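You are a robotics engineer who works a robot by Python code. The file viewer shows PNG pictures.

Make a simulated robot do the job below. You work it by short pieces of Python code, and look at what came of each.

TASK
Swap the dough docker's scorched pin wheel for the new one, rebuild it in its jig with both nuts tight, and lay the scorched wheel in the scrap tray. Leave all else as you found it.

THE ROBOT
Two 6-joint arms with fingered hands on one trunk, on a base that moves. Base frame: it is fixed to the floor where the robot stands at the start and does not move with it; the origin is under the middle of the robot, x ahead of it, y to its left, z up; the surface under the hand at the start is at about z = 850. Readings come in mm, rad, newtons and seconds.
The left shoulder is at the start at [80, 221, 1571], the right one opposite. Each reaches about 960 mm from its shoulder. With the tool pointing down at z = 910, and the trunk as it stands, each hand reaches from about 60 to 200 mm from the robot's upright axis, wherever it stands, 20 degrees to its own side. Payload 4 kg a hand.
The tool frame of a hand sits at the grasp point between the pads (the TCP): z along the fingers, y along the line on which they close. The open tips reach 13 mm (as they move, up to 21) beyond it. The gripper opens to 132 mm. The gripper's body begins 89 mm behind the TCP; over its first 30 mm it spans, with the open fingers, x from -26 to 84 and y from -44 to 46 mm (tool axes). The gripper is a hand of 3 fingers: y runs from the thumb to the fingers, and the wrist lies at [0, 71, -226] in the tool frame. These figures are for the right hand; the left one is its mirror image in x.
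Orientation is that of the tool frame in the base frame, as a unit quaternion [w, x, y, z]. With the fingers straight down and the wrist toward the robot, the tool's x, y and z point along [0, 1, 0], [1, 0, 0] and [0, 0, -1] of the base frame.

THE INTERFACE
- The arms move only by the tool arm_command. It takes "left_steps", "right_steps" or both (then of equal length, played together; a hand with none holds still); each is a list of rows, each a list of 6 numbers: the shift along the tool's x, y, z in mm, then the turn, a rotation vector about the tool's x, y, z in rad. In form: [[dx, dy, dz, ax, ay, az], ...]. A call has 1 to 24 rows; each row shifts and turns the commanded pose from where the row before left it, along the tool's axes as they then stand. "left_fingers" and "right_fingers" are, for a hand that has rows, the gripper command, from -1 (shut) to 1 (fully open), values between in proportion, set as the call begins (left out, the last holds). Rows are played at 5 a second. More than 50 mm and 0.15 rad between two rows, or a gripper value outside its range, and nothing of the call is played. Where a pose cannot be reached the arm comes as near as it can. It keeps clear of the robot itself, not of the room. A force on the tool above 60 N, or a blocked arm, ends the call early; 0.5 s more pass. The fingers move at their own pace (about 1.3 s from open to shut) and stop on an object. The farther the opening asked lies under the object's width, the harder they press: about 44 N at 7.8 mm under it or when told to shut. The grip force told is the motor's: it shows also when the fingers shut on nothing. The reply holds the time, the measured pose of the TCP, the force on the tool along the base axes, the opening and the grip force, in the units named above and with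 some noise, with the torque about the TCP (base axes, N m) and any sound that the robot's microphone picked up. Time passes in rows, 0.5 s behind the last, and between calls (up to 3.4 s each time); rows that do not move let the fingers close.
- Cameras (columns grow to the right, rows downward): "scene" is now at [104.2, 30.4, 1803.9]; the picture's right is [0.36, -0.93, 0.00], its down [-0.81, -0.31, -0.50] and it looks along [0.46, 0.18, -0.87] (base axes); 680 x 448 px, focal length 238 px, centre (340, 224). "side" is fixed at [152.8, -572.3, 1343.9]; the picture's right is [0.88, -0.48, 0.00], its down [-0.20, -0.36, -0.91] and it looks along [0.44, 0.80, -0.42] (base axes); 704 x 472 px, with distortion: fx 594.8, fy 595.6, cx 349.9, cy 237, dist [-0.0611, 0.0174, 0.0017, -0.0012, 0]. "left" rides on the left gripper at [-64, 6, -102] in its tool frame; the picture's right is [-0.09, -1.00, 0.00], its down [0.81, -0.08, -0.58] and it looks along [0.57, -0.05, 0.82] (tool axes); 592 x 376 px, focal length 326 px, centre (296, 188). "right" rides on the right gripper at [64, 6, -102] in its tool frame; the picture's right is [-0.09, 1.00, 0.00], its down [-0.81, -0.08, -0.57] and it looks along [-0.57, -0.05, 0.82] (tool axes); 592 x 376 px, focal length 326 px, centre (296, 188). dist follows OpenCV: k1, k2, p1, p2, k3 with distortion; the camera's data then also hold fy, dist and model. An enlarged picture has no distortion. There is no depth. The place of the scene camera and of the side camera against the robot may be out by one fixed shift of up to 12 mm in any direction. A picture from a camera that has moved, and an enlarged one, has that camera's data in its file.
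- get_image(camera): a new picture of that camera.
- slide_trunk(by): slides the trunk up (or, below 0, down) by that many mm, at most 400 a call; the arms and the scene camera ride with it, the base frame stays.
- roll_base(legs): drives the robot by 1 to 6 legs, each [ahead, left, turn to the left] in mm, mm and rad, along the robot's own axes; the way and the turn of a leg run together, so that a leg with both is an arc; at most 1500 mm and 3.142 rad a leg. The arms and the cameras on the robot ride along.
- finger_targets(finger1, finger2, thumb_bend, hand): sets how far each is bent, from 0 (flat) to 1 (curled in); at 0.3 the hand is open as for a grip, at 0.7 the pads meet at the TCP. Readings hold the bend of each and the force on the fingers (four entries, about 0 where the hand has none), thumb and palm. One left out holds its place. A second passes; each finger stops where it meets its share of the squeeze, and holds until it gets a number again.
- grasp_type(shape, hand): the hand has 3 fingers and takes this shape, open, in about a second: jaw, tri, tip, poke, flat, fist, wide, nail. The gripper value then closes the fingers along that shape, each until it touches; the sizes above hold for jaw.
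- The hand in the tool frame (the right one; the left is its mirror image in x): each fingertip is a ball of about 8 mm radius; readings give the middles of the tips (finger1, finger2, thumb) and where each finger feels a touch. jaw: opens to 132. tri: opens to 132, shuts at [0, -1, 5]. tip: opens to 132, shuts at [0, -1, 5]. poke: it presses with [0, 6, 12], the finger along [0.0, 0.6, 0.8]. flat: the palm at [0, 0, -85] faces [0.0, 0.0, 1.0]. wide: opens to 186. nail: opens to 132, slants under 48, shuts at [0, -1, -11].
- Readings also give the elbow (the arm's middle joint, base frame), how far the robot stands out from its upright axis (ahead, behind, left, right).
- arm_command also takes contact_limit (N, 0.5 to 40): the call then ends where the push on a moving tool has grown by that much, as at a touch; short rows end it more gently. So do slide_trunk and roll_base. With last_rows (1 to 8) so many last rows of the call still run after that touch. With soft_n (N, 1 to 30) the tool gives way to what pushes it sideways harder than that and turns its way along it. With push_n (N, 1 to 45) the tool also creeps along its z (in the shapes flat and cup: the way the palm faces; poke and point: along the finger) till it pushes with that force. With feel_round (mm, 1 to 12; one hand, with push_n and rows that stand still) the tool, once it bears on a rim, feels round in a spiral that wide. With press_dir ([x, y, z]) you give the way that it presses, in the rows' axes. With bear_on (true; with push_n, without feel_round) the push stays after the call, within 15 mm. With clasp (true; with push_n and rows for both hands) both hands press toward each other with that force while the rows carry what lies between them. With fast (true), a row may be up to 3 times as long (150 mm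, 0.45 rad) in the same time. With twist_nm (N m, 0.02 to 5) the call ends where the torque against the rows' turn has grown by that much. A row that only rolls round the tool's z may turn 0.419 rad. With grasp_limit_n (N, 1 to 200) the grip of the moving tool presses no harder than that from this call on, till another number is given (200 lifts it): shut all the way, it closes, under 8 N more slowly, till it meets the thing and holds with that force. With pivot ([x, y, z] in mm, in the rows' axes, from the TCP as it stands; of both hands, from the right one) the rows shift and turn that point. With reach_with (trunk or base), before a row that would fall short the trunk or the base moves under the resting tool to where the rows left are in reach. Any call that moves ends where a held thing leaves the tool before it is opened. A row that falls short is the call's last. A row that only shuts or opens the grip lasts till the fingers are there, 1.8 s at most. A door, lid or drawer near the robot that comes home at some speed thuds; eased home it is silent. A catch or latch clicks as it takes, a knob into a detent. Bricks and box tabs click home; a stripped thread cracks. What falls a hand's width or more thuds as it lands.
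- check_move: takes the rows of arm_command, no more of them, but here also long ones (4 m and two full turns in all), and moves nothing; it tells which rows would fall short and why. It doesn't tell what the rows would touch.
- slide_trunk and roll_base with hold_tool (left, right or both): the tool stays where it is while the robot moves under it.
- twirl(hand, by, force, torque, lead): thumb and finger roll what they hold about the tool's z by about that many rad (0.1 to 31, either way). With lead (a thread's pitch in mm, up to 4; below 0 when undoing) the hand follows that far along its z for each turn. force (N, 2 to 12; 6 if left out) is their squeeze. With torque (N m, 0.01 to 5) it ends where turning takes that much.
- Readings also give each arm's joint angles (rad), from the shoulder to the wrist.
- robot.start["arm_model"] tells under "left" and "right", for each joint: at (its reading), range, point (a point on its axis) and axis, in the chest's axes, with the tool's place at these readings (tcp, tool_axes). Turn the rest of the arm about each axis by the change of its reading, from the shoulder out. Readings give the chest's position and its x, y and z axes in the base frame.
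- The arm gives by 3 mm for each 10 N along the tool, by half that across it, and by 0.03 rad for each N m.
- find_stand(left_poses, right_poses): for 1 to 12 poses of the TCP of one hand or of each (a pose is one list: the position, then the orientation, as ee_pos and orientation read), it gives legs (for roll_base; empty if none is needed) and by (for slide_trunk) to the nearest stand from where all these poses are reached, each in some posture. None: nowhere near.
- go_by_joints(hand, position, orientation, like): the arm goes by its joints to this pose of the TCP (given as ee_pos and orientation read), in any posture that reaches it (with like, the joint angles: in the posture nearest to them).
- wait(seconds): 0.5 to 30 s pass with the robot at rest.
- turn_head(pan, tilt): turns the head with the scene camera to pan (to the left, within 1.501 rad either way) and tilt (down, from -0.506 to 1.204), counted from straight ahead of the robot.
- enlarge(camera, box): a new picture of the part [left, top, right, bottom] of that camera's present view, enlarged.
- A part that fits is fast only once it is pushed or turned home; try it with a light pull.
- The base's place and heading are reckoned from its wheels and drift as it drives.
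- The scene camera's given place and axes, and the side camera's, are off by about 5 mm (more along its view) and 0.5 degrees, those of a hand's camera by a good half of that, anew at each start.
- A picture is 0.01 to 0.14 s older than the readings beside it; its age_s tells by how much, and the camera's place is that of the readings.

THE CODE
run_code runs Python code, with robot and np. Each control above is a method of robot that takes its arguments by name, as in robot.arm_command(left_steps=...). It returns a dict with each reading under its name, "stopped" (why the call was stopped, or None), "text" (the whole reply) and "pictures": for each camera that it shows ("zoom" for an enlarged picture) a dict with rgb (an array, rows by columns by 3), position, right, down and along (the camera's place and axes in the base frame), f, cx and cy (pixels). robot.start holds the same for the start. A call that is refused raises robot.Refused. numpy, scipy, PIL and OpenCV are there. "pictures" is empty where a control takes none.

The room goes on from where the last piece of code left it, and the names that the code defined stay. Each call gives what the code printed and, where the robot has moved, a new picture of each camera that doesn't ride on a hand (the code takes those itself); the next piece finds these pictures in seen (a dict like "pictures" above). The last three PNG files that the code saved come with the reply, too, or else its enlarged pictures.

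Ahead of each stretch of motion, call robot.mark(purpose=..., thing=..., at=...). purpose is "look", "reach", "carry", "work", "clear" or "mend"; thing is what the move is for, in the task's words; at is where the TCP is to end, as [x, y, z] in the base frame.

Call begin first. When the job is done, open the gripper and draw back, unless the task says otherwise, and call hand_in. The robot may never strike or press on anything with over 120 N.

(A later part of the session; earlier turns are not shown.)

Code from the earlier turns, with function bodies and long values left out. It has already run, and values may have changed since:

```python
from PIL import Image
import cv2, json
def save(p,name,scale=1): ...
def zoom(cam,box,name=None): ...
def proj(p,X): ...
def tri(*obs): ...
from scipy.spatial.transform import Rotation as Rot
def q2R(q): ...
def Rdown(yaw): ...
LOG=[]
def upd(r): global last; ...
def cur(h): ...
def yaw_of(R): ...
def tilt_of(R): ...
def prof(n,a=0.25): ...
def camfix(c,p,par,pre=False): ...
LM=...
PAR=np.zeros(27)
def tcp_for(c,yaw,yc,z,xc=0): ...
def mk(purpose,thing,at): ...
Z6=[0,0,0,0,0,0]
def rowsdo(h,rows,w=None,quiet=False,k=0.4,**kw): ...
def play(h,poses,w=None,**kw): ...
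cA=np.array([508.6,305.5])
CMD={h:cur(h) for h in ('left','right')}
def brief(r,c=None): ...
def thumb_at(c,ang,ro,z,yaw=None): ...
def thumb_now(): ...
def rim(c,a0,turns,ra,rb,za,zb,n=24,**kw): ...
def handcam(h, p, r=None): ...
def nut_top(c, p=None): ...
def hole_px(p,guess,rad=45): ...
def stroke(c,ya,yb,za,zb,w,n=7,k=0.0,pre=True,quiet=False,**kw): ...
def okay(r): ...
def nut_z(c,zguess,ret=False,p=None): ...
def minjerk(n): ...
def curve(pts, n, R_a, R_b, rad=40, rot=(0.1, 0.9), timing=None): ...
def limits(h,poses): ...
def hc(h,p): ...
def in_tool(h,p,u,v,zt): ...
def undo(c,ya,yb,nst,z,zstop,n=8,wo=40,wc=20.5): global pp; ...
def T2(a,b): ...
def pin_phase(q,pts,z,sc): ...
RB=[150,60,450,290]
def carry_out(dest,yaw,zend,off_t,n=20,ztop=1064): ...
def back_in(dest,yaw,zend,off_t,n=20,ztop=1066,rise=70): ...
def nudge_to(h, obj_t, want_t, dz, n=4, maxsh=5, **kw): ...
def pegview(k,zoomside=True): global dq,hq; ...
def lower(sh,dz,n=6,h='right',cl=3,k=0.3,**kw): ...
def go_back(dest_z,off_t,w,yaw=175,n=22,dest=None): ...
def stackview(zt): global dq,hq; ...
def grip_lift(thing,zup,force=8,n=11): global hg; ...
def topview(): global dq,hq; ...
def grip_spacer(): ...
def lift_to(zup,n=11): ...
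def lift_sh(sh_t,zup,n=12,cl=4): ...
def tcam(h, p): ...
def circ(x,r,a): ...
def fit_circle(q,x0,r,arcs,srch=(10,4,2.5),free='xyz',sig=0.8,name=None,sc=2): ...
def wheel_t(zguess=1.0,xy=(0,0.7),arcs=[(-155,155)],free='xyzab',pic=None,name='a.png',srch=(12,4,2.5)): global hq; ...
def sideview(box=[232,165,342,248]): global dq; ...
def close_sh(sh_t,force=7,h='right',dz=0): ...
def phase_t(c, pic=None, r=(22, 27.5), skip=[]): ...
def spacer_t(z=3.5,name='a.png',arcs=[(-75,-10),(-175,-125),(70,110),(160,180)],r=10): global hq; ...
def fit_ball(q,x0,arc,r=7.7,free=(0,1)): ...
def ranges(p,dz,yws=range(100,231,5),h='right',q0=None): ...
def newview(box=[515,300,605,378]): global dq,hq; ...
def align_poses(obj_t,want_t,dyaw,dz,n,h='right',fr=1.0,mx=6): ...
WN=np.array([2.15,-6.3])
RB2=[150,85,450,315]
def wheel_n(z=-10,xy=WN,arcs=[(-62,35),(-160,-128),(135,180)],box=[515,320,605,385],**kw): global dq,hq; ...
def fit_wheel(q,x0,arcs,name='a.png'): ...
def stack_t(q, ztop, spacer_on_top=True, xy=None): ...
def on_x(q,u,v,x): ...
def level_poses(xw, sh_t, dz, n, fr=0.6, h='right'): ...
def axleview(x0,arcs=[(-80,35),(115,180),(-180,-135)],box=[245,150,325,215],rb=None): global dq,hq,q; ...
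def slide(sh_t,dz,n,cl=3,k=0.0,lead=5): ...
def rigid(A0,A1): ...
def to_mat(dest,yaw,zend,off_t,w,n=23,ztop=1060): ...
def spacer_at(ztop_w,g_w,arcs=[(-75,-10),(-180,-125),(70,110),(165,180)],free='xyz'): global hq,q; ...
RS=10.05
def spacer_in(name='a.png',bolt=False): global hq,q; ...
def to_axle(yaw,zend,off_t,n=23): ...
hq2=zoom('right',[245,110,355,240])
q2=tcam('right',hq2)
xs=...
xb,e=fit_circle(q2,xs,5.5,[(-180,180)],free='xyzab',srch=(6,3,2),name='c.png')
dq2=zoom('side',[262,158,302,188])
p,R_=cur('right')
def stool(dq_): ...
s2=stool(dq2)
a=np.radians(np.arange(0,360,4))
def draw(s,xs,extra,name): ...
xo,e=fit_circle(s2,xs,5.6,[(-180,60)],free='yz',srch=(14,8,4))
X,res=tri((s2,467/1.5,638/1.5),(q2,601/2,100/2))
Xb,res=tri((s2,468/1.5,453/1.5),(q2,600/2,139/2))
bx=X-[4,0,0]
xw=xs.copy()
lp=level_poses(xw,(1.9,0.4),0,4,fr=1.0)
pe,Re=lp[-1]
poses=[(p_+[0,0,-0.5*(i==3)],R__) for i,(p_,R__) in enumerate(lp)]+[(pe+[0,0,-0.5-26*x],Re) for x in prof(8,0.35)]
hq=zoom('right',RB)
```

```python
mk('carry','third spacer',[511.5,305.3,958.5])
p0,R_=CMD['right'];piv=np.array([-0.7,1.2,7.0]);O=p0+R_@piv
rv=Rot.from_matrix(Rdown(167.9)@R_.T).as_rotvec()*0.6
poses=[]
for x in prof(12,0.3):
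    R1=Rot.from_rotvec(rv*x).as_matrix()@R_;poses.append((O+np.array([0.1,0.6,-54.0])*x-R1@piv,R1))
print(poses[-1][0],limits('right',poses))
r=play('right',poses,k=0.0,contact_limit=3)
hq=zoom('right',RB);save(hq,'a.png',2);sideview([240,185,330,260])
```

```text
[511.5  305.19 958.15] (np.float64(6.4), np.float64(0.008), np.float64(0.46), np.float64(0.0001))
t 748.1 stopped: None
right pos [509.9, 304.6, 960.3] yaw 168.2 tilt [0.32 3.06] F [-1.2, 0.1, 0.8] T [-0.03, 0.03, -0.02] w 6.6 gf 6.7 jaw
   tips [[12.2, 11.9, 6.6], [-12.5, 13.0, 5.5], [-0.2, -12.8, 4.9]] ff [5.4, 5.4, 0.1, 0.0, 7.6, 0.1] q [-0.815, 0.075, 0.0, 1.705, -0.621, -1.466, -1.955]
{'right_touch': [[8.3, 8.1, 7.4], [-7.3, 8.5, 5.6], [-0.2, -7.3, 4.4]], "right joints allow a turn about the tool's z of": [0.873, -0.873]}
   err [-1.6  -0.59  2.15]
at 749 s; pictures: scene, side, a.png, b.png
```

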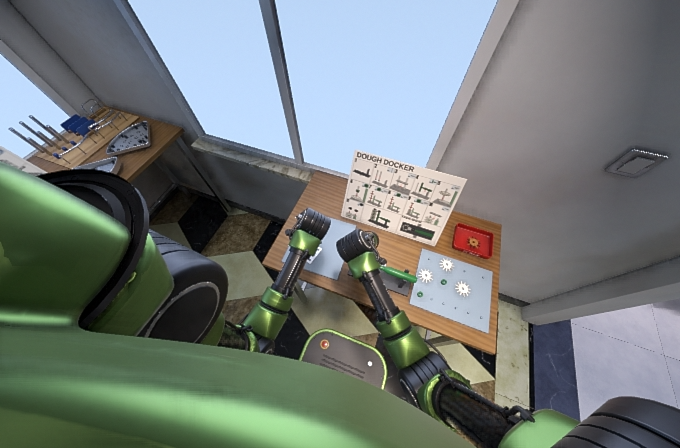

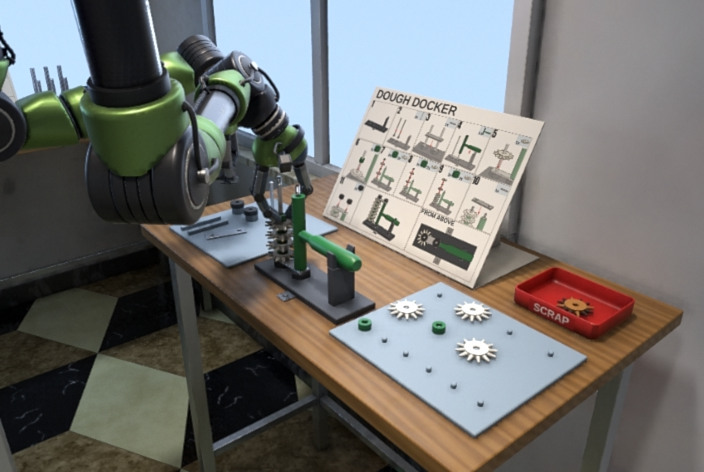

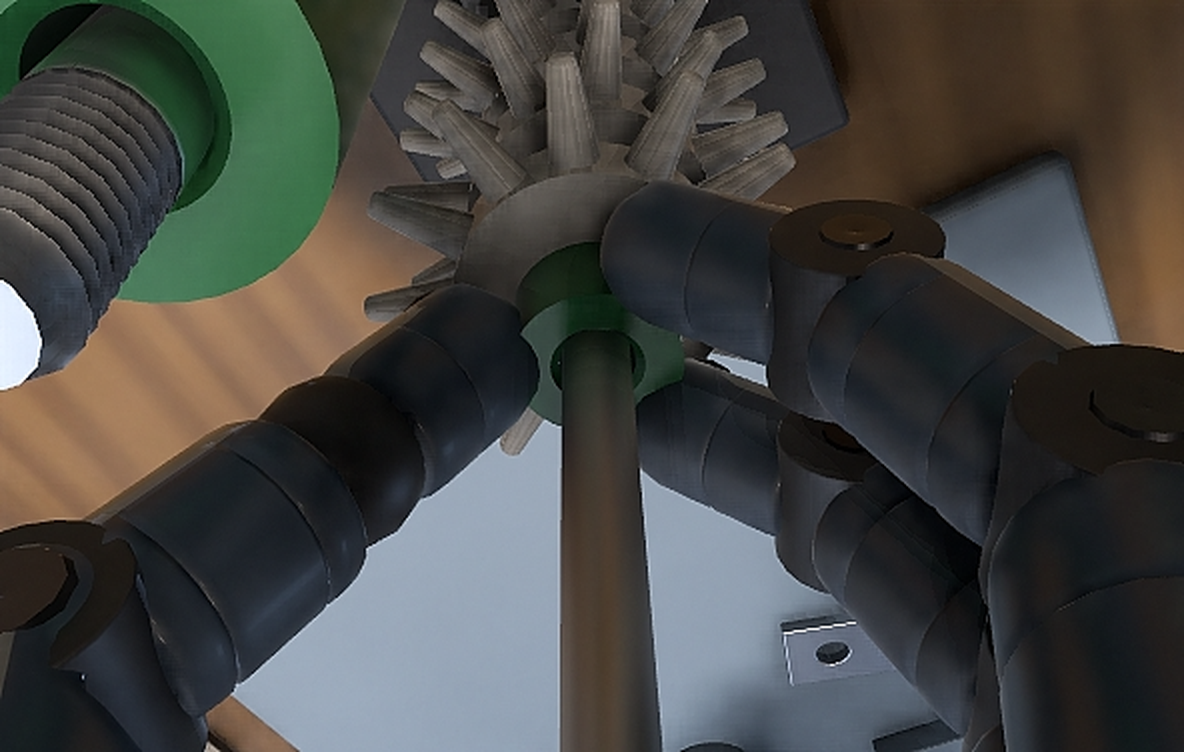

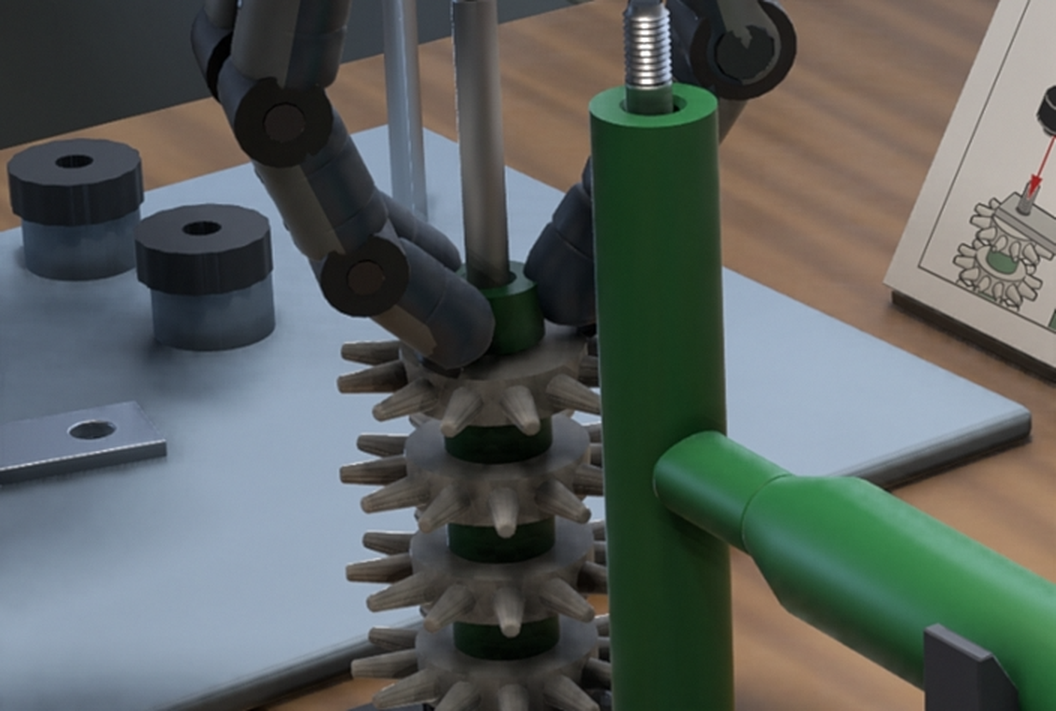

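```python
for l in LOG:
    if l['time_s']>560:
        R=q2R(l['right_orientation'])
        print(l['time_s'],l['right_shape'],l['right_ee_pos'],'%.1f'%yaw_of(R),np.round(tilt_of(R),1),'F',l['right_ft_force'],'w',l['right_width'],'gf',l['right_finger_force'],l['right_fingertips'],l['right_finger forces'],str(l['stopped'])[:30])
print(WN, globals().get('WS'))
```

```text
4, 0.7] w 10.8 gf 5.3 [[11.7, 13.6, 4.7], [-12.0, 12.2, 4.8], [-0.4, -14.0, 3.7]] [3.6, 1.9, 0.0, 0.0, 4.9, 0.1] None
573.5 jaw [510.4, 303.7, 1049.0] 164.8 [-0.   0.3] F [-0.7, -0.1, 0.0] w 10.0 gf 6.4 [[12.7, 12.1, 4.9], [-12.0, 12.2, 4.8], [0.0, -13.6, 4.1]] [3.5, 3.1, 0.0, 0.0, 6.2, 0.0] None
578.7 jaw [550.2, 4.9, 886.1] 160.5 [0.3 0.2] F [0.2, 0.5, -0.1] w 9.9 gf 7.1 [[12.7, 12.1, 4.9], [-12.0, 12.2, 4.8], [0.0, -13.6, 4.1]] [3.4, 3.2, 0.0, 0.0, 6.0, 0.0] None
582.9 jaw [551.7, 8.1, 874.3] 160.5 [0.3 0.2] F [0.6, -0.6, -0.9] w 10.3 gf 7.1 [[12.7, 12.1, 4.9], [-12.0, 12.2, 4.8], [0.0, -13.6, 4.1]] [4.3, 3.2, 0.1, 0.0, 6.6, 0.1] None
589.7 jaw [508.7, 305.2, 955.5] 175.2 [-0.1 -0.1] F [0.0, 0.1, -0.7] w 65.4 gf 0.1 [[11.4, 41.1, 4.9], [-11.2, 41.2, 4.6], [-0.2, -42.1, 3.9]] [0.0, 0.1, 0.0, 0.1, 0.1, 0.0] None
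593.5 jaw [510.2, 304.8, 960.3] 175.2 [-0.  -0.2] F [-0.2, -0.9, -0.6] w 65.4 gf 0.0 [[11.4, 41.1, 4.9], [-11.2, 41.2, 4.6], [-0.2, -42.1, 3.9]] [0.1, 0.1, 0.0, 0.0, 0.0, 0.0] None
596.0 jaw [509.2, 305.5, 955.1] 175.2 [-0.1 -0.1] F [-0.1, 0.0, 0.0] w 35.0 gf 0.1 [[11.5, 24.4, 4.9], [-11.9, 25.2, 5.9], [-0.8, -26.1, 3.4]] [0.1, 0.1, 0.1, 0.1, 0.0, 0.0] stopped in row 5 (right hand):
598.6 jaw [507.3, 304.0, 946.6] 175.2 [-0.1 -0.1] F [-0.7, -0.5, 0.9] w 65.8 gf 0.0 [[12.7, 41.0, 6.3], [-11.4, 40.9, 6.0], [0.6, -42.0, 4.6]] [0.1, 0.0, 0.0, 0.0, 0.0, 0.0] None
602.7 jaw [507.9, 306.4, 945.7] 175.2 [-0.1 -0.1] F [0.3, 0.1, 0.5] w 48.9 gf 7.4 [[12.6, 31.4, 4.5], [-12.0, 32.6, 4.4], [-0.4, -33.0, 3.8]] [2.7, 2.1, 0.0, 0.0, 5.3, 0.1] None
608.3 jaw [507.2, 307.5, 1045.8] 175.2 [-0.1 -0.1] F [0.2, 0.6, 0.9] w 47.1 gf 7.2 [[12.6, 31.4, 4.5], [-11.9, 30.5, 5.3], [0.1, -32.4, 4.6]] [3.7, 3.1, 0.0, 0.0, 9.3, 0.1] None
619.1 jaw [853.1, -50.4, 915.5] 125.2 [ 0.1 -0.2] F [0.5, -0.5, -0.3] w 46.5 gf 7.4 [[12.6, 31.4, 4.5], [-11.9, 30.5, 5.3], [0.1, -32.4, 4.6]] [3.6, 3.0, 0.0, 0.0, 9.7, 0.1] None
625.0 jaw [851.1, -51.7, 869.9] 125.2 [ 0.1 -0.2] F [0.7, 0.9, 0.5] w 46.5 gf 7.4 [[12.6, 31.4, 4.5], [-11.9, 30.5, 5.3], [0.1, -32.4, 4.6]] [3.6, 3.0, 0.0, 0.1, 9.8, 0.0] None
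626.4 jaw [852.8, -50.7, 868.3] 125.2 [ 0.1 -0.2] F [0.4, -0.1, 0.1] w 60.0 gf 0.0 [[11.9, 38.9, 4.5], [-12.0, 38.5, 4.8], [0.1, -39.2, 3.5]] [0.3, 0.5, 0.1, 0.0, 0.0, 0.0] None
632.5 jaw [853.1, -51.2, 914.0] 125.2 [-0.  -0.3] F [0.1, 0.4, -0.5] w 59.9 gf 0.2 [[11.9, 38.9, 4.5], [-12.0, 38.5, 4.8], [0.1, -39.2, 3.5]] [0.1, 0.1, 0.0, 0.1, 0.0, 0.0] None
633.5 nail [853.0, -50.8, 913.9] 125.2 [ 0.1 -0.2] F [0.1, 0.3, -0.1] w 131.1 gf 0.0 [[11.8, 73.1, 5.8], [-12.5, 73.0, 4.6], [0.5, -72.8, 4.3]] [0.1, 0.0, 0.0, 0.1, 0.0, 0.0] None
636.8 nail [732.4, -132.5, 890.7] 144.9 [0. 0.] F [0.1, 0.4, -0.1] w 47.6 gf 0.0 [[12.5, 31.3, -10.3], [-12.1, 30.7, -10.9], [-0.4, -32.9, -12.8]] [0.0, 0.0, 0.0, 0.0, 0.0, 0.0] None
644.8 nail [728.9, -127.0, 858.0] 137.8 [-0.2  0.1] F [-0.2, -0.7, 2.9] w 47.7 gf 0.1 [[12.5, 31.3, -10.3], [-12.1, 30.7, -10.9], [-0.4, -32.9, -12.8]] [0.1, 0.1, 0.1, 0.1, 2.5, 0.0] None
648.5 nail [731.5, -128.1, 856.9] 137.6 [-0.1 -0.2] F [-0.8, -0.3, 2.9] w 47.7 gf 0.0 [[12.5, 31.3, -10.3], [-12.1, 30.7, -10.9], [-0.4, -32.9, -12.8]] [0.1, 0.0, 0.1, 0.0, 4.1, 0.0] None
651.8 nail [731.1, -127.7, 856.6] 137.6 [ 0.8 -0.5] F [-0.7, 0.6, 3.9] w 47.9 gf 0.1 [[12.5, 31.3, -10.3], [-12.1, 30.7, -10.9], [-1.1, -34.6, -12.8]] [0.1, 0.5, 0.1, 0.0, 3.0, 0.0] None
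653.3 nail [733.4, -127.4, 858.6] 137.2 [ 1.  -0.7] F [2.1, -1.7, 5.0] w 36.9 gf 0.0 [[11.9, 30.8, -11.0], [-12.0, 31.2, -10.6], [-0.7, -23.8, -11.0]] [0.7, 1.3, 0.0, 0.0, 8.0, 0.0] None
656.7 nail [733.7, -127.2, 859.4] 137.3 [ 1.  -0.6] F [3.6, -2.9, 9.5] w 27.2 gf 4.7 [[12.2, 34.5, -10.1], [-11.7, 37.5, -10.5], [0.1, -14.9, -9.5]] [5.4, 6.3, 0.0, 0.0, 19.5, 0.0] None
661.5 nail [732.4, -128.1, 864.4] 137.2 [ 0.6 -0.3] F [0.1, -1.0, -0.6] w 28.0 gf 6.9 [[11.7, 34.4, -9.2], [-11.9, 36.6, -9.2], [0.2, -13.8, -10.3]] [8.0, 8.2, 0.0, 0.0, 20.0, 0.0] None
667.5 nail [514.0, 311.2, 1034.5] 175.2 [ 0.3 -0.2] F [-0.4, 0.3, -0.3] w 28.4 gf 7.4 [[11.7, 35.6, -7.5], [-11.9, 36.4, -8.2], [0.2, -13.8, -10.3]] [8.4, 8.5, 0.1, 0.1, 25.6, 0.1] None
671.2 nail [518.6, 307.6, 1027.9] 175.3 [-1.7  0.2] F [-0.4, -0.3, -0.3] w 28.4 gf 6.9 [[11.7, 35.6, -7.5], [-11.9, 36.4, -8.2], [0.2, -13.8, -10.3]] [8.5, 8.8, 0.0, 0.0, 25.9, 0.0] None
677.2 nail [519.2, 310.9, 1000.3] 175.2 [-1.7  0.2] F [-0.6, 0.6, 0.5] w 28.4 gf 6.9 [[11.7, 35.6, -7.5], [-11.9, 36.4, -8.2], [0.2, -13.8, -10.3]] [9.0, 8.9, 0.1, 0.0, 26.8, 0.0] None
682.8 nail [518.6, 308.7, 939.9] 175.2 [-1.7  0.2] F [-0.6, 0.7, -0.2] w 28.4 gf 7.4 [[11.7, 35.6, -7.5], [-11.9, 36.4, -8.2], [0.2, -13.8, -10.3]] [9.8, 9.1, 0.0, 0.0, 28.5, 0.1] None
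686.3 nail [518.4, 308.7, 939.8] 175.2 [-1.7  0.2] F [-0.5, -0.9, 0.3] w 28.1 gf 1.6 [[11.7, 35.6, -7.5], [-11.9, 37.3, -9.0], [0.2, -13.8, -10.3]] [8.9, 6.7, 0.0, 0.0, 25.9, 0.1] None
691.5 nail [518.4, 308.7, 939.8] 175.2 [-1.7  0.2] F [0.1, 0.4, -0.9] w 28.1 gf 1.1 [[11.7, 35.6, -7.5], [-11.9, 37.3, -9.0], [0.2, -13.8, -10.3]] [8.9, 6.6, 0.1, 0.0, 25.8, 0.0] None
694.6 nail [518.4, 308.7, 939.8] 175.2 [-1.7  0.2] F [0.9, 0.3, 0.1] w 28.1 gf 1.0 [[11.7, 35.6, -7.5], [-11.9, 37.3, -9.0], [0.2, -13.8, -10.3]] [9.0, 6.5, 0.1, 0.1, 25.8, 0.0] None
697.6 nail [518.4, 308.7, 939.8] 175.2 [-1.7  0.2] F [0.0, 0.4, 0.1] w 28.1 gf 0.6 [[11.7, 35.6, -7.5], [-11.9, 37.3, -9.0], [0.2, -13.8, -10.3]] [9.0, 6.7, 0.1, 0.0, 25.7, 0.0] None
698.4 nail [518.4, 308.7, 939.8] 175.2 [-1.7  0.2] F [0.8, 0.7, 0.1] w 28.1 gf 1.1 [[11.7, 35.6, -7.5], [-11.9, 37.3, -9.0], [0.2, -13.8, -10.3]] [8.9, 6.6, 0.0, 0.0, 25.8, 0.1] None
700.0 nail [519.3, 309.5, 936.5] 175.2 [-1.6  0.2] F [-0.7, -0.6, 7.5] w 28.5 gf 0.7 [[12.1, 36.3, -9.5], [-11.9, 37.3, -9.0], [0.6, -13.3, -11.3]] [7.9, 7.2, 0.0, 0.1, 23.8, 0.0] None
703.4 nail [520.2, 310.7, 936.3] 175.2 [-1.7  0.3] F [-0.2, -2.3, 14.0] w 28.5 gf 1.1 [[12.1, 36.3, -9.5], [-12.4, 39.5, -8.8], [0.6, -13.3, -11.3]] [9.2, 8.2, 0.0, 0.1, 25.5, 0.0] None
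706.6 nail [518.2, 311.4, 936.2] 175.2 [-1.7  0.3] F [-0.2, -0.2, 3.5] w 28.4 gf 1.1 [[12.1, 36.3, -9.5], [-12.1, 37.9, -9.1], [0.6, -13.3, -11.3]] [9.0, 6.9, 0.0, 0.1, 23.3, 0.0] None
707.8 nail [519.2, 310.3, 938.1] 175.2 [-2.   0.3] F [-0.9, 1.1, 6.3] w 55.8 gf 0.1 [[12.6, 37.5, -5.0], [-12.5, 38.0, -5.2], [0.2, -36.7, -6.9]] [2.3, 4.3, 0.0, 0.0, 0.0, 0.1] None
711.9 nail [515.1, 310.6, 959.5] 175.2 [-1.8  0.2] F [-0.7, -0.7, -1.4] w 55.6 gf 0.1 [[12.6, 35.8, -4.8], [-11.5, 35.6, -6.3], [0.2, -36.7, -6.9]] [0.0, 0.1, 0.0, 0.0, 0.0, 0.1] None
716.1 jaw [514.9, 310.9, 959.5] 175.2 [-1.8  0.2] F [0.1, 0.6, -0.2] w 131.0 gf 0.2 [[12.9, 73.6, 4.8], [-12.6, 73.5, 4.8], [-0.7, -73.6, 4.5]] [0.1, 0.2, 0.0, 0.0, 0.1, 0.1] None
721.2 jaw [545.7, 13.1, 888.0] 160.2 [0.1 0.1] F [-0.1, -0.6, -0.4] w 45.0 gf 0.1 [[12.6, 30.6, 6.7], [-11.4, 29.6, 5.5], [0.2, -30.7, 3.9]] [0.0, 0.0, 0.0, 0.0, 0.1, 0.1] None
725.5 jaw [542.6, 14.4, 874.3] 160.2 [0.1 0.1] F [-0.4, -0.2, 0.0] w 27.8 gf 0.1 [[12.0, 22.5, 5.4], [-12.2, 21.8, 4.6], [0.5, -23.0, 3.9]] [0.1, 0.0, 0.0, 0.0, 0.0, 0.1] None
727.2 jaw [542.5, 14.2, 874.0] 160.2 [0.1 0.1] F [-0.5, 1.0, -0.2] w 7.8 gf 7.2 [[12.1, 12.4, 6.4], [-11.9, 11.8, 5.9], [-0.4, -12.9, 3.7]] [4.2, 3.7, 0.0, 0.1, 7.5, 0.0] None
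732.8 jaw [511.7, 305.8, 1046.1] 167.8 [ 0.  -0.4] F [-0.9, -0.5, -0.4] w 7.7 gf 6.8 [[12.1, 12.4, 6.4], [-11.9, 11.8, 5.9], [-0.4, -12.9, 3.7]] [4.2, 4.2, 0.0, 0.0, 7.6, 0.0] None
737.8 jaw [512.2, 306.8, 1038.8] 167.8 [ 0.  -0.4] F [0.4, 0.0, 0.7] w 6.8 gf 7.4 [[12.3, 11.4, 4.7], [-11.9, 11.8, 5.9], [-0.4, -12.9, 3.7]] [5.3, 4.8, 0.1, 0.1, 7.4, 0.0] stopped in row 5 (right hand):
744.4 jaw [512.2, 304.3, 1012.7] 167.9 [0.2 6.7] F [-0.7, 0.3, -0.5] w 7.2 gf 7.0 [[11.8, 12.3, 5.1], [-12.5, 13.0, 5.5], [-0.2, -12.8, 4.9]] [4.5, 5.9, 0.0, 0.0, 7.7, 0.0] None
748.1 jaw [509.9, 304.6, 960.3] 168.2 [0.3 3.1] F [-1.2, 0.1, 0.8] w 6.6 gf 6.7 [[12.2, 11.9, 6.6], [-12.5, 13.0, 5.5], [-0.2, -12.8, 4.9]] [5.4, 5.4, 0.1, 0.0, 7.6, 0.1] None
[ 2.15 -6.3 ] [-1.   1.7]
at 749 s; pictures: none, as the robot has not moved
```

```python
mk('reach','third pin wheel',list(tcp_for(LM['w5'],143.6,-1.9,902,xc=4.6)))
r=to_mat(LM['w5'],143.6,902,(4.6,-1.9),40)
r=upd(robot.grasp_type(shape='nail',hand='right'))
hq=zoom('right',[150,30,450,260]);q=tcam('right',hq)
x=fit_wheel(q,[3.25,-2.7,34.5],[(-180,180)]);print(phase_t(x[:3]))
dq=zoom('side',[235,170,335,260]);save(dq,'b.png',1.5)
```

```text
(np.float64(38.1), np.float64(0.05), np.float64(0.32), np.float64(0.0))
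t 754.0 stopped: None
right pos [700.3, 16.0, 901.1] yaw 143.8 tilt [0.05 0.15] F [0.2, 0.2, -0.2] T [-0.01, 0.03, -0.01] w 40.6 gf 0.1 jaw
   tips [[12.2, 28.0, 5.6], [-11.6, 27.7, 5.5], [-0.9, -29.3, 3.6]] ff [0.0, 0.0, 0.0, 0.0, 0.1, 0.1] q [-0.037, 0.145, 0.0, 1.449, -0.552, -1.148, -2.178]
{"right joints allow a turn about the tool's z of": [1.571, -0.524]}
   err [ 0.71  0.94 -0.9 ]
hub top [ 3.63 -2.04 35.82] tilt [0.11 0.13] res 0.10
(np.float64(6.75), np.float32(3.91))
at 756 s; pictures: scene, side, a.png, b.png
```

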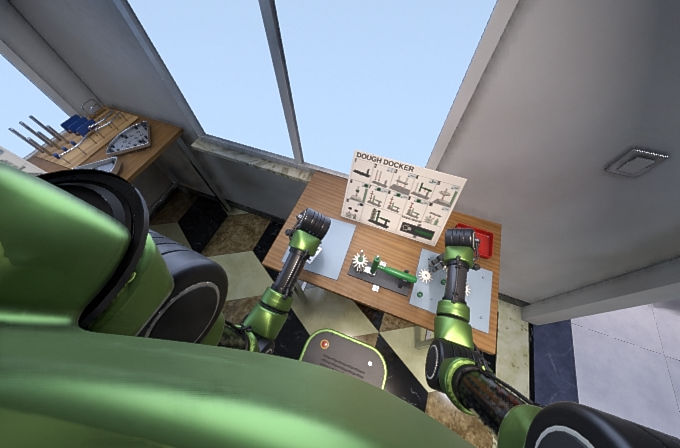

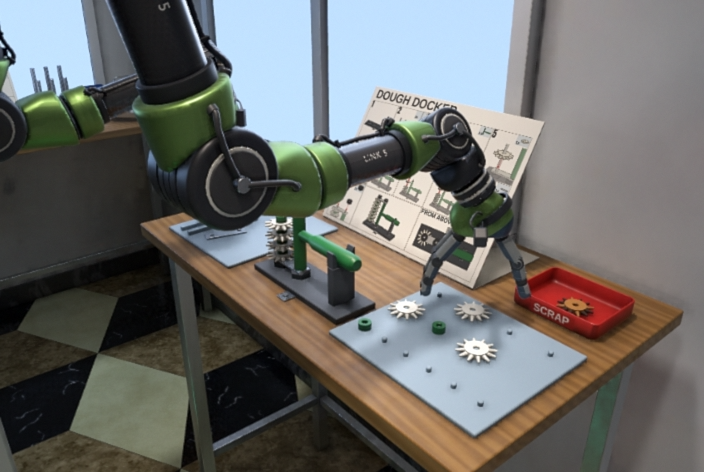

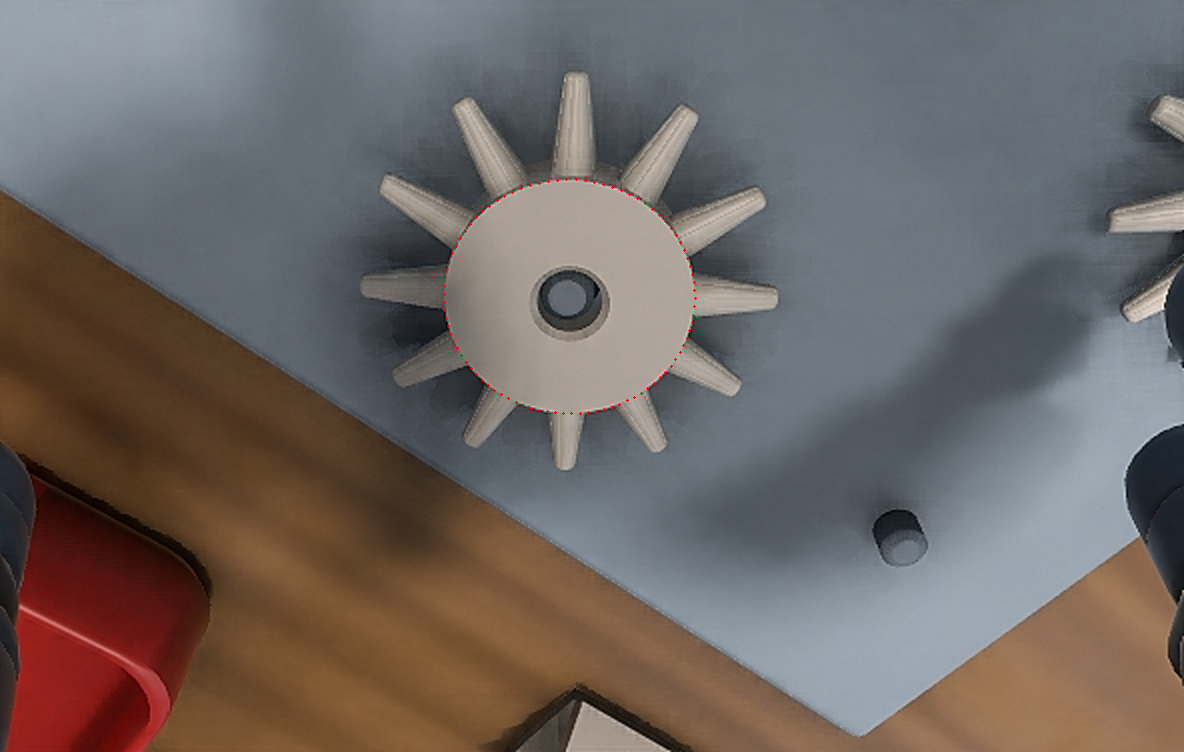

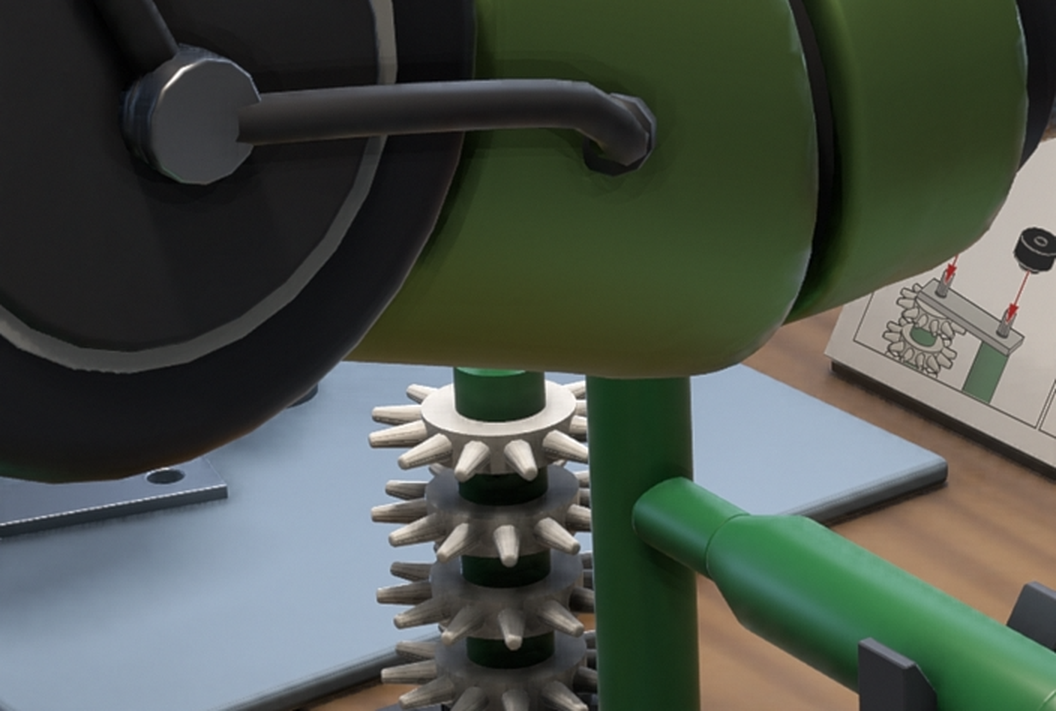

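```python
WT=np.array([3.25,-2.6])
def nail_down(x,dyaw=0,n=11,zt=-10.3):
    poses=align_poses(x,WT,dyaw,-(x[2]-zt),n,fr=0.6)
    s=prof(n,0.35);poses=[(p_,R__@Rot.from_rotvec([0.02*min(1,f/0.7),0,0]).as_matrix()) for (p_,R__),f in zip(poses,s)]
    p0,R_=CMD['right'];poses=[(p0+[0,0,-0.3],R_)]+poses
    mk('reach',THING,poses[-1][0])
    return play('right',poses,w=48,k=0.0,contact_limit=3)
THING='third pin wheel'
r=nail_down(x,-0.4)
c=wheel_n(-10,WT,box=[430,270,520,335]);print(phase_t(c))
```

```text
shift [-0.65  0.02  0.  ] turn -0.4 dz -46.12387937783822
t 760.7 stopped: None
right pos [698.8, 15.1, 857.9] yaw 143.3 tilt [ 0.72 -0.41] F [1.0, 0.6, 0.7] T [0.01, 0.03, 0.02] w 47.8 gf 0.0 nail
   tips [[12.0, 32.4, -9.2], [-12.1, 32.1, -10.5], [0.5, -33.4, -12.6]] ff [0.7, 0.0, 0.1, 0.0, 0.2, 0.1] q [-0.044, 0.157, 0.0, 1.299, -0.616, -1.033, -2.068]
{'right_touch': [[13.7, 27.6, -2.9], None, None], "right joints allow a turn about the tool's z of": [5.411, -0.524]}
   err [-0.42 -0.36  2.38]
hub top (tool) [  2.73  -2.75 -10.42] | with tilt [  2.76  -2.69 -10.42] [-0.99  0.18] res 0.14 0.09
(np.float64(5.75), np.float32(3.18))
at 761 s; pictures: scene, side, a.png, b.png
```

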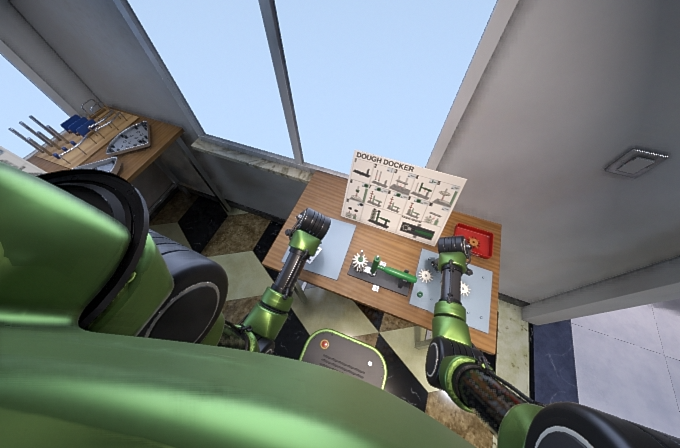

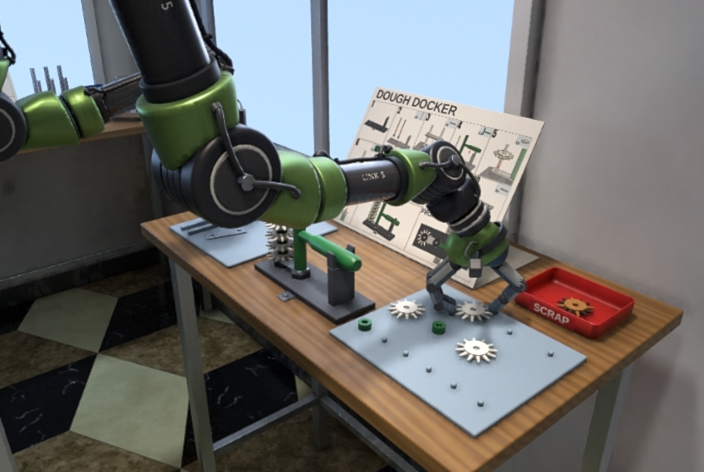

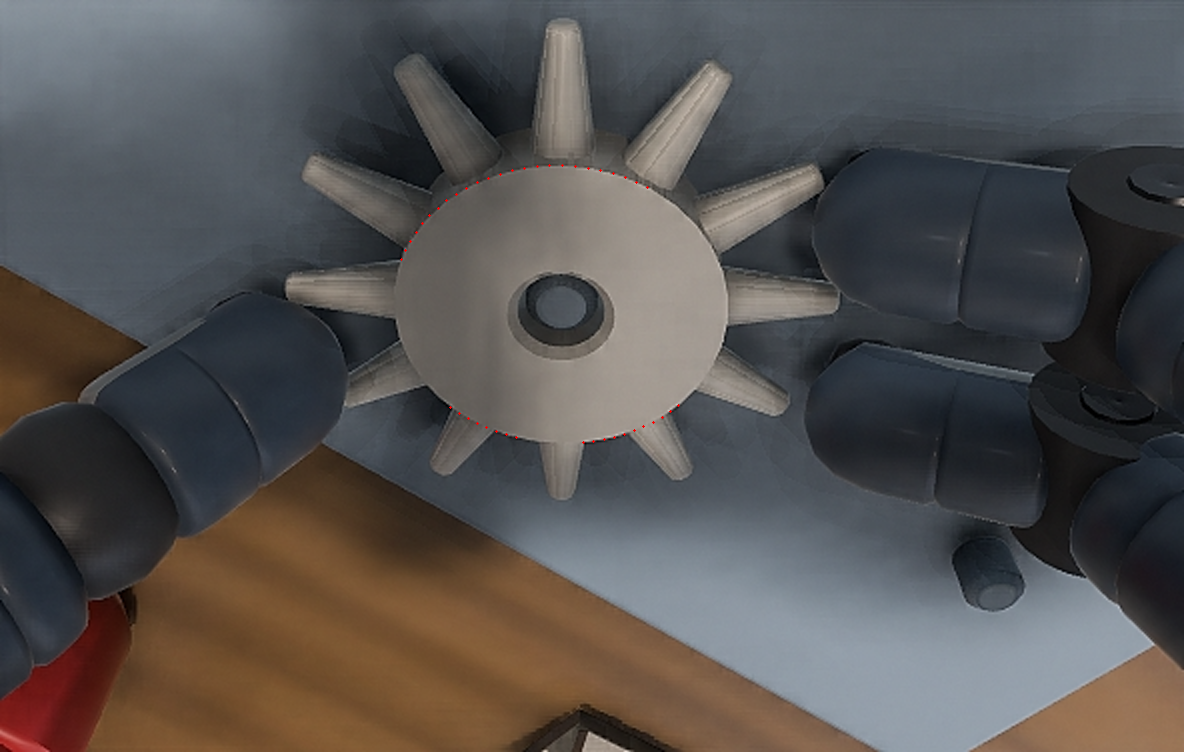

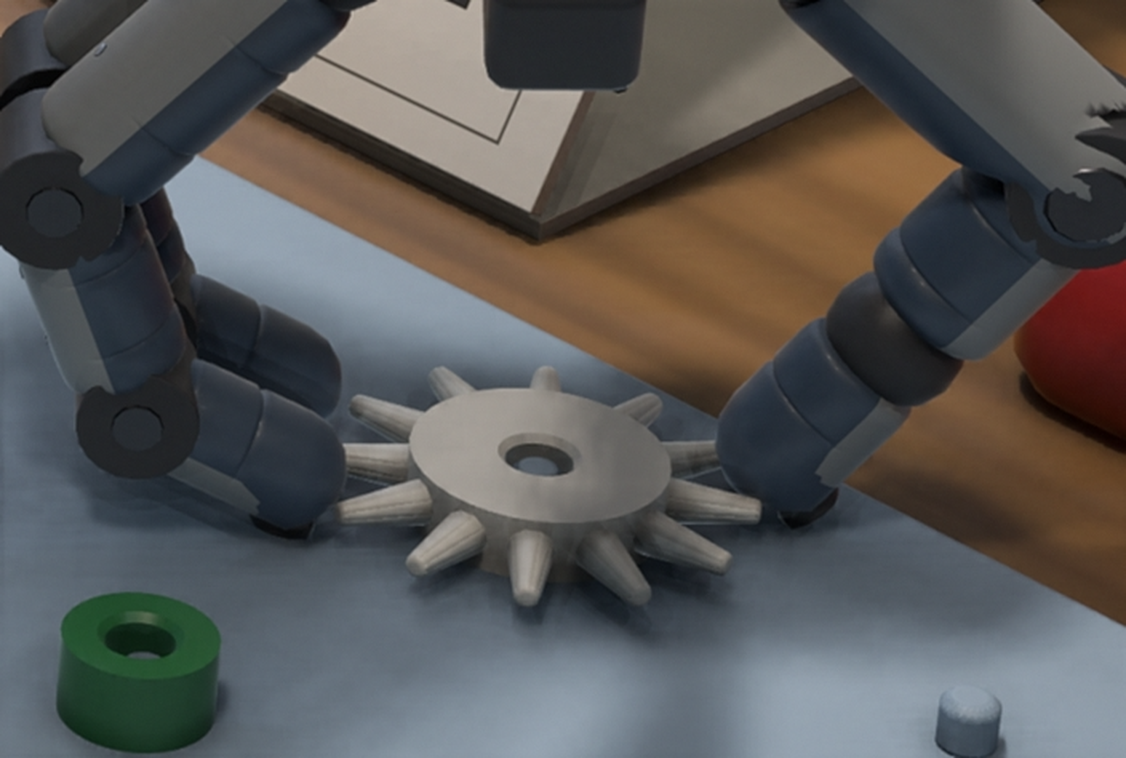

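```python
def nail_close(sh=(0,0),comp=11.6):
    mk('reach',THING,CMD['right'][0]+CMD['right'][1]@np.array([0,-comp,-2.5]))
    keep=CMD['right']
    r=rowsdo('right',[[sh[0],sh[1],0,0,0,0],Z6],push_n=3)
    d=np.diff(np.r_[0,prof(9,0.25)])*comp
    rows=[[0,-0.02,0,0,0,0]]*3+[[0,-float(v),0,0,0,0] for v in d]+[Z6]*4
    return rowsdo('right',rows,w=0,grasp_limit_n=7,push_n=4)
r=nail_close((-0.5,0))
hq=zoom('right',RB2);q=tcam('right',hq)
x=fit_wheel(q,[4.2,8.7,-7],[(-80,35),(115,180),(-180,-135)])
dq=zoom('side',[430,270,520,335]);save(dq,'b.png',1.6)
```

```text
t 762.1 stopped: None
right pos [700.9, 15.3, 856.5] yaw 143.3 tilt [ 0.87 -0.46] F [0.0, -0.5, 3.4] T [0.0, -0.03, -0.02] w 48.4 gf 0.1 nail
   tips [[12.1, 32.1, -11.0], [-12.1, 32.1, -10.5], [0.5, -33.4, -12.6]] ff [0.1, 0.8, 0.0, 0.0, 1.9, 0.0] q [-0.044, 0.161, 0.0, 1.292, -0.62, -1.028, -2.065]
{'right_touch': [None, [-9.4, 28.5, -1.9], [1.6, -33.3, -1.0]], "right joints allow a turn about the tool's z of": [5.411, -0.524]}
   err [ 1.38 -0.56  0.98]
t 765.5 stopped: None
right pos [709.3, 10.0, 860.1] yaw 143.3 tilt [ 0.77 -0.25] F [0.3, -0.5, 4.8] T [0.07, 0.09, -0.01] w 27.2 gf 6.8 nail
   tips [[11.4, 36.3, -9.5], [-12.5, 38.0, -9.3], [0.2, -14.9, -9.7]] ff [7.2, 7.6, 0.1, 0.0, 17.6, 0.1] q [-0.024, 0.18, 0.0, 1.279, -0.607, -1.025, -2.089]
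{'left_mean force': [-0.06, -0.07, 0.1], 'right_mean force': [0.58, -0.03, 5.66], 'right_touch': [[11.7, 34.9, -2.6], [-9.8, 34.0, -2.4], [-1.1, -13.0, -2.8]], "right joints allow a turn about the tool's z of": [5.411, -0.524]}
   err [-0.95  1.66  3.4 ]
hub top [ 4.37  9.75 -6.92] tilt [-0.12  0.24] res 0.08
at 767 s; pictures: scene, side, a.png, b.png
```

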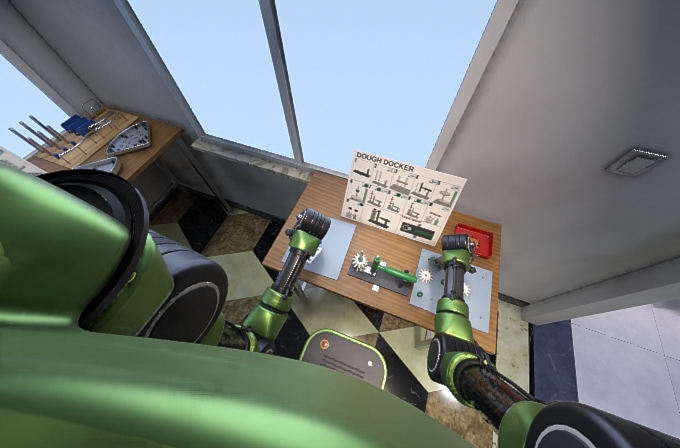

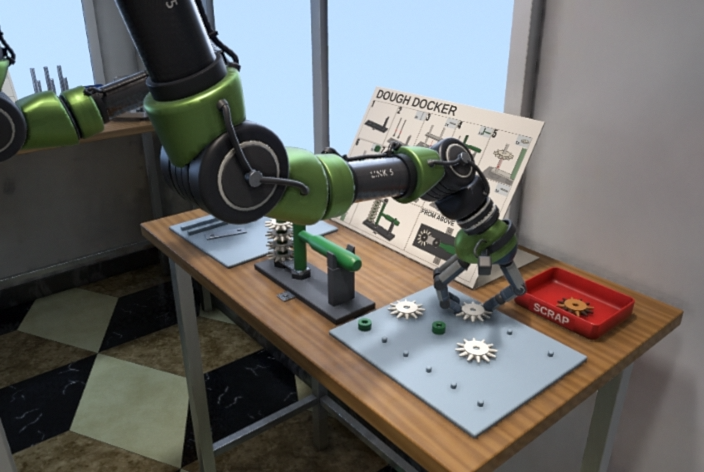

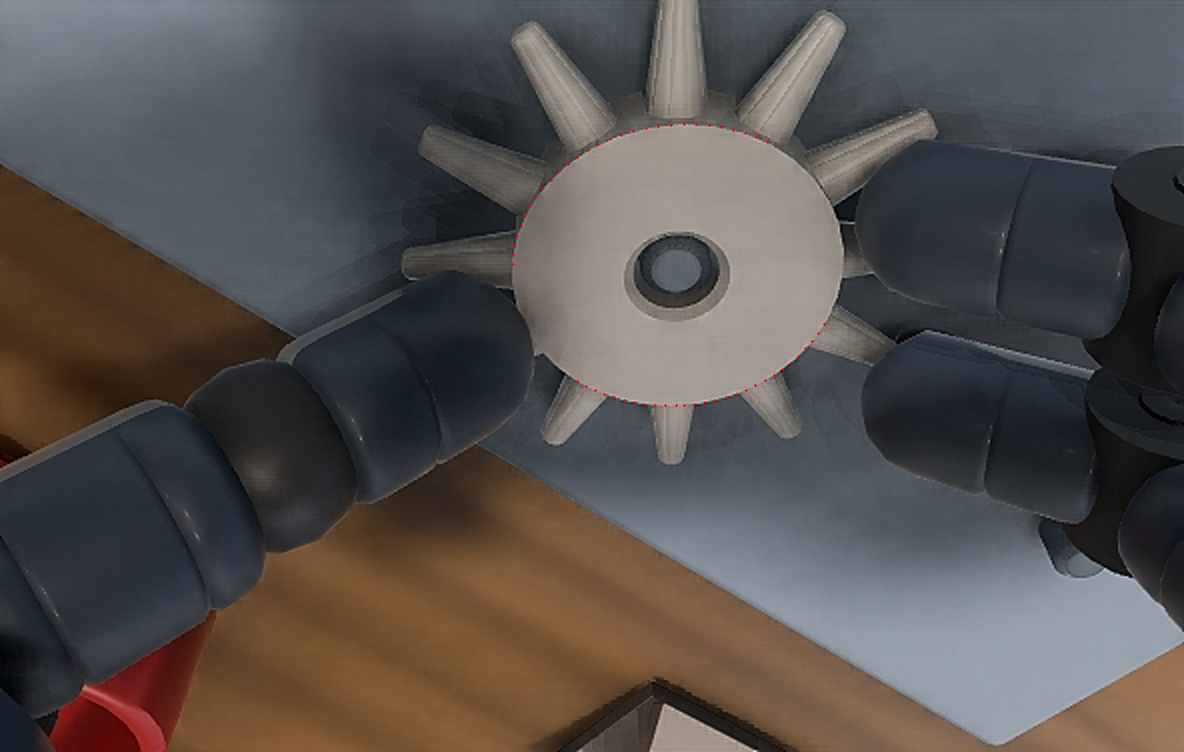

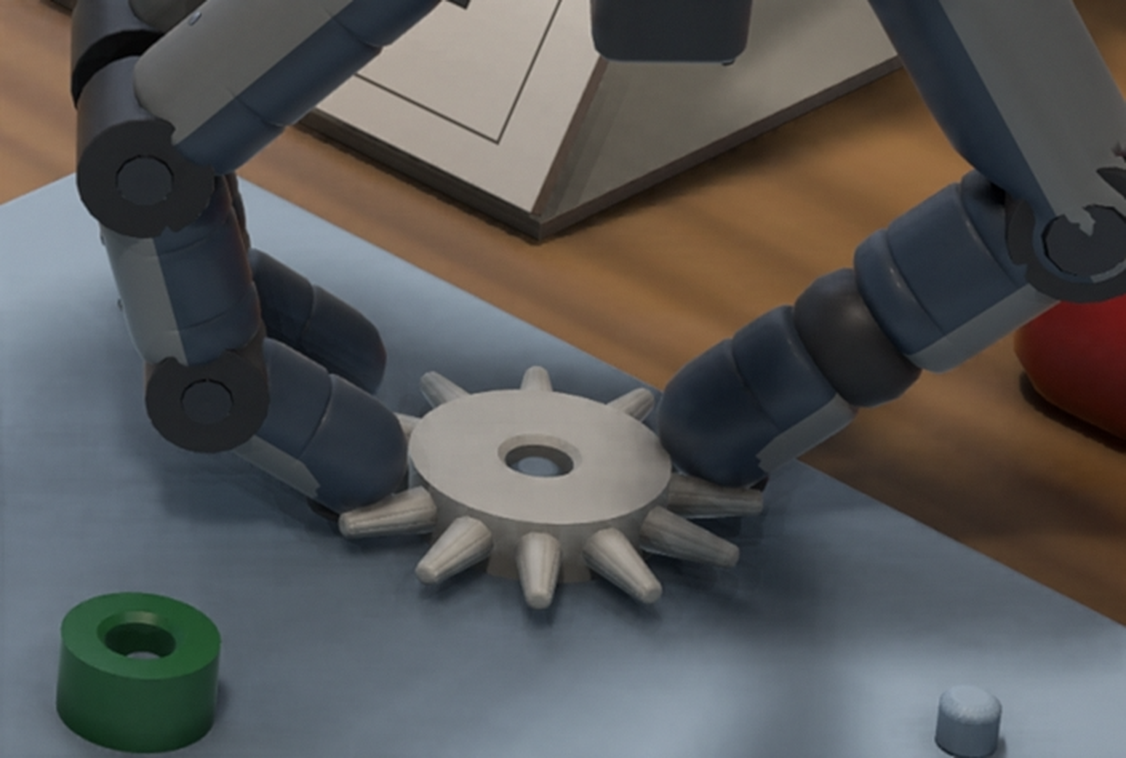

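```python
mk('carry',THING,tcp_for(cA,175,10.3,1033,xc=5.5))
r=to_axle(175,1033,(5.5,10.3))
x=axleview([4.4,9.7,-6.5])
```

```text
(np.float64(35.1), np.float64(0.058), np.float64(0.35), np.float64(0.0001))
t 771.5 stopped: None
right pos [517.4, 308.7, 1030.6] yaw 175.1 tilt [-0.01 -0.16] F [-0.9, 0.1, -0.7] T [0.04, 0.05, 0.0] w 27.7 gf 6.5 nail
   tips [[11.4, 36.3, -9.5], [-12.5, 38.0, -9.3], [-0.6, -12.6, -9.8]] ff [11.2, 8.7, 0.0, 0.0, 26.2, 0.1] q [-0.815, 0.14, 0.0, 1.836, -0.604, -1.593, -2.201]
{'right_touch': [[12.9, 34.2, -2.1], [-9.6, 34.0, -1.9], [-0.9, -12.9, -1.6]], "right joints allow a turn about the tool's z of": [0.698, -0.698]}
   err [-1.94 -1.38 -2.4 ]
hub top [ 4.26  9.62 -6.48] tilt [ 0.68 -0.63] res 0.07
at 772 s; pictures: scene, side, b.png, a.png
```

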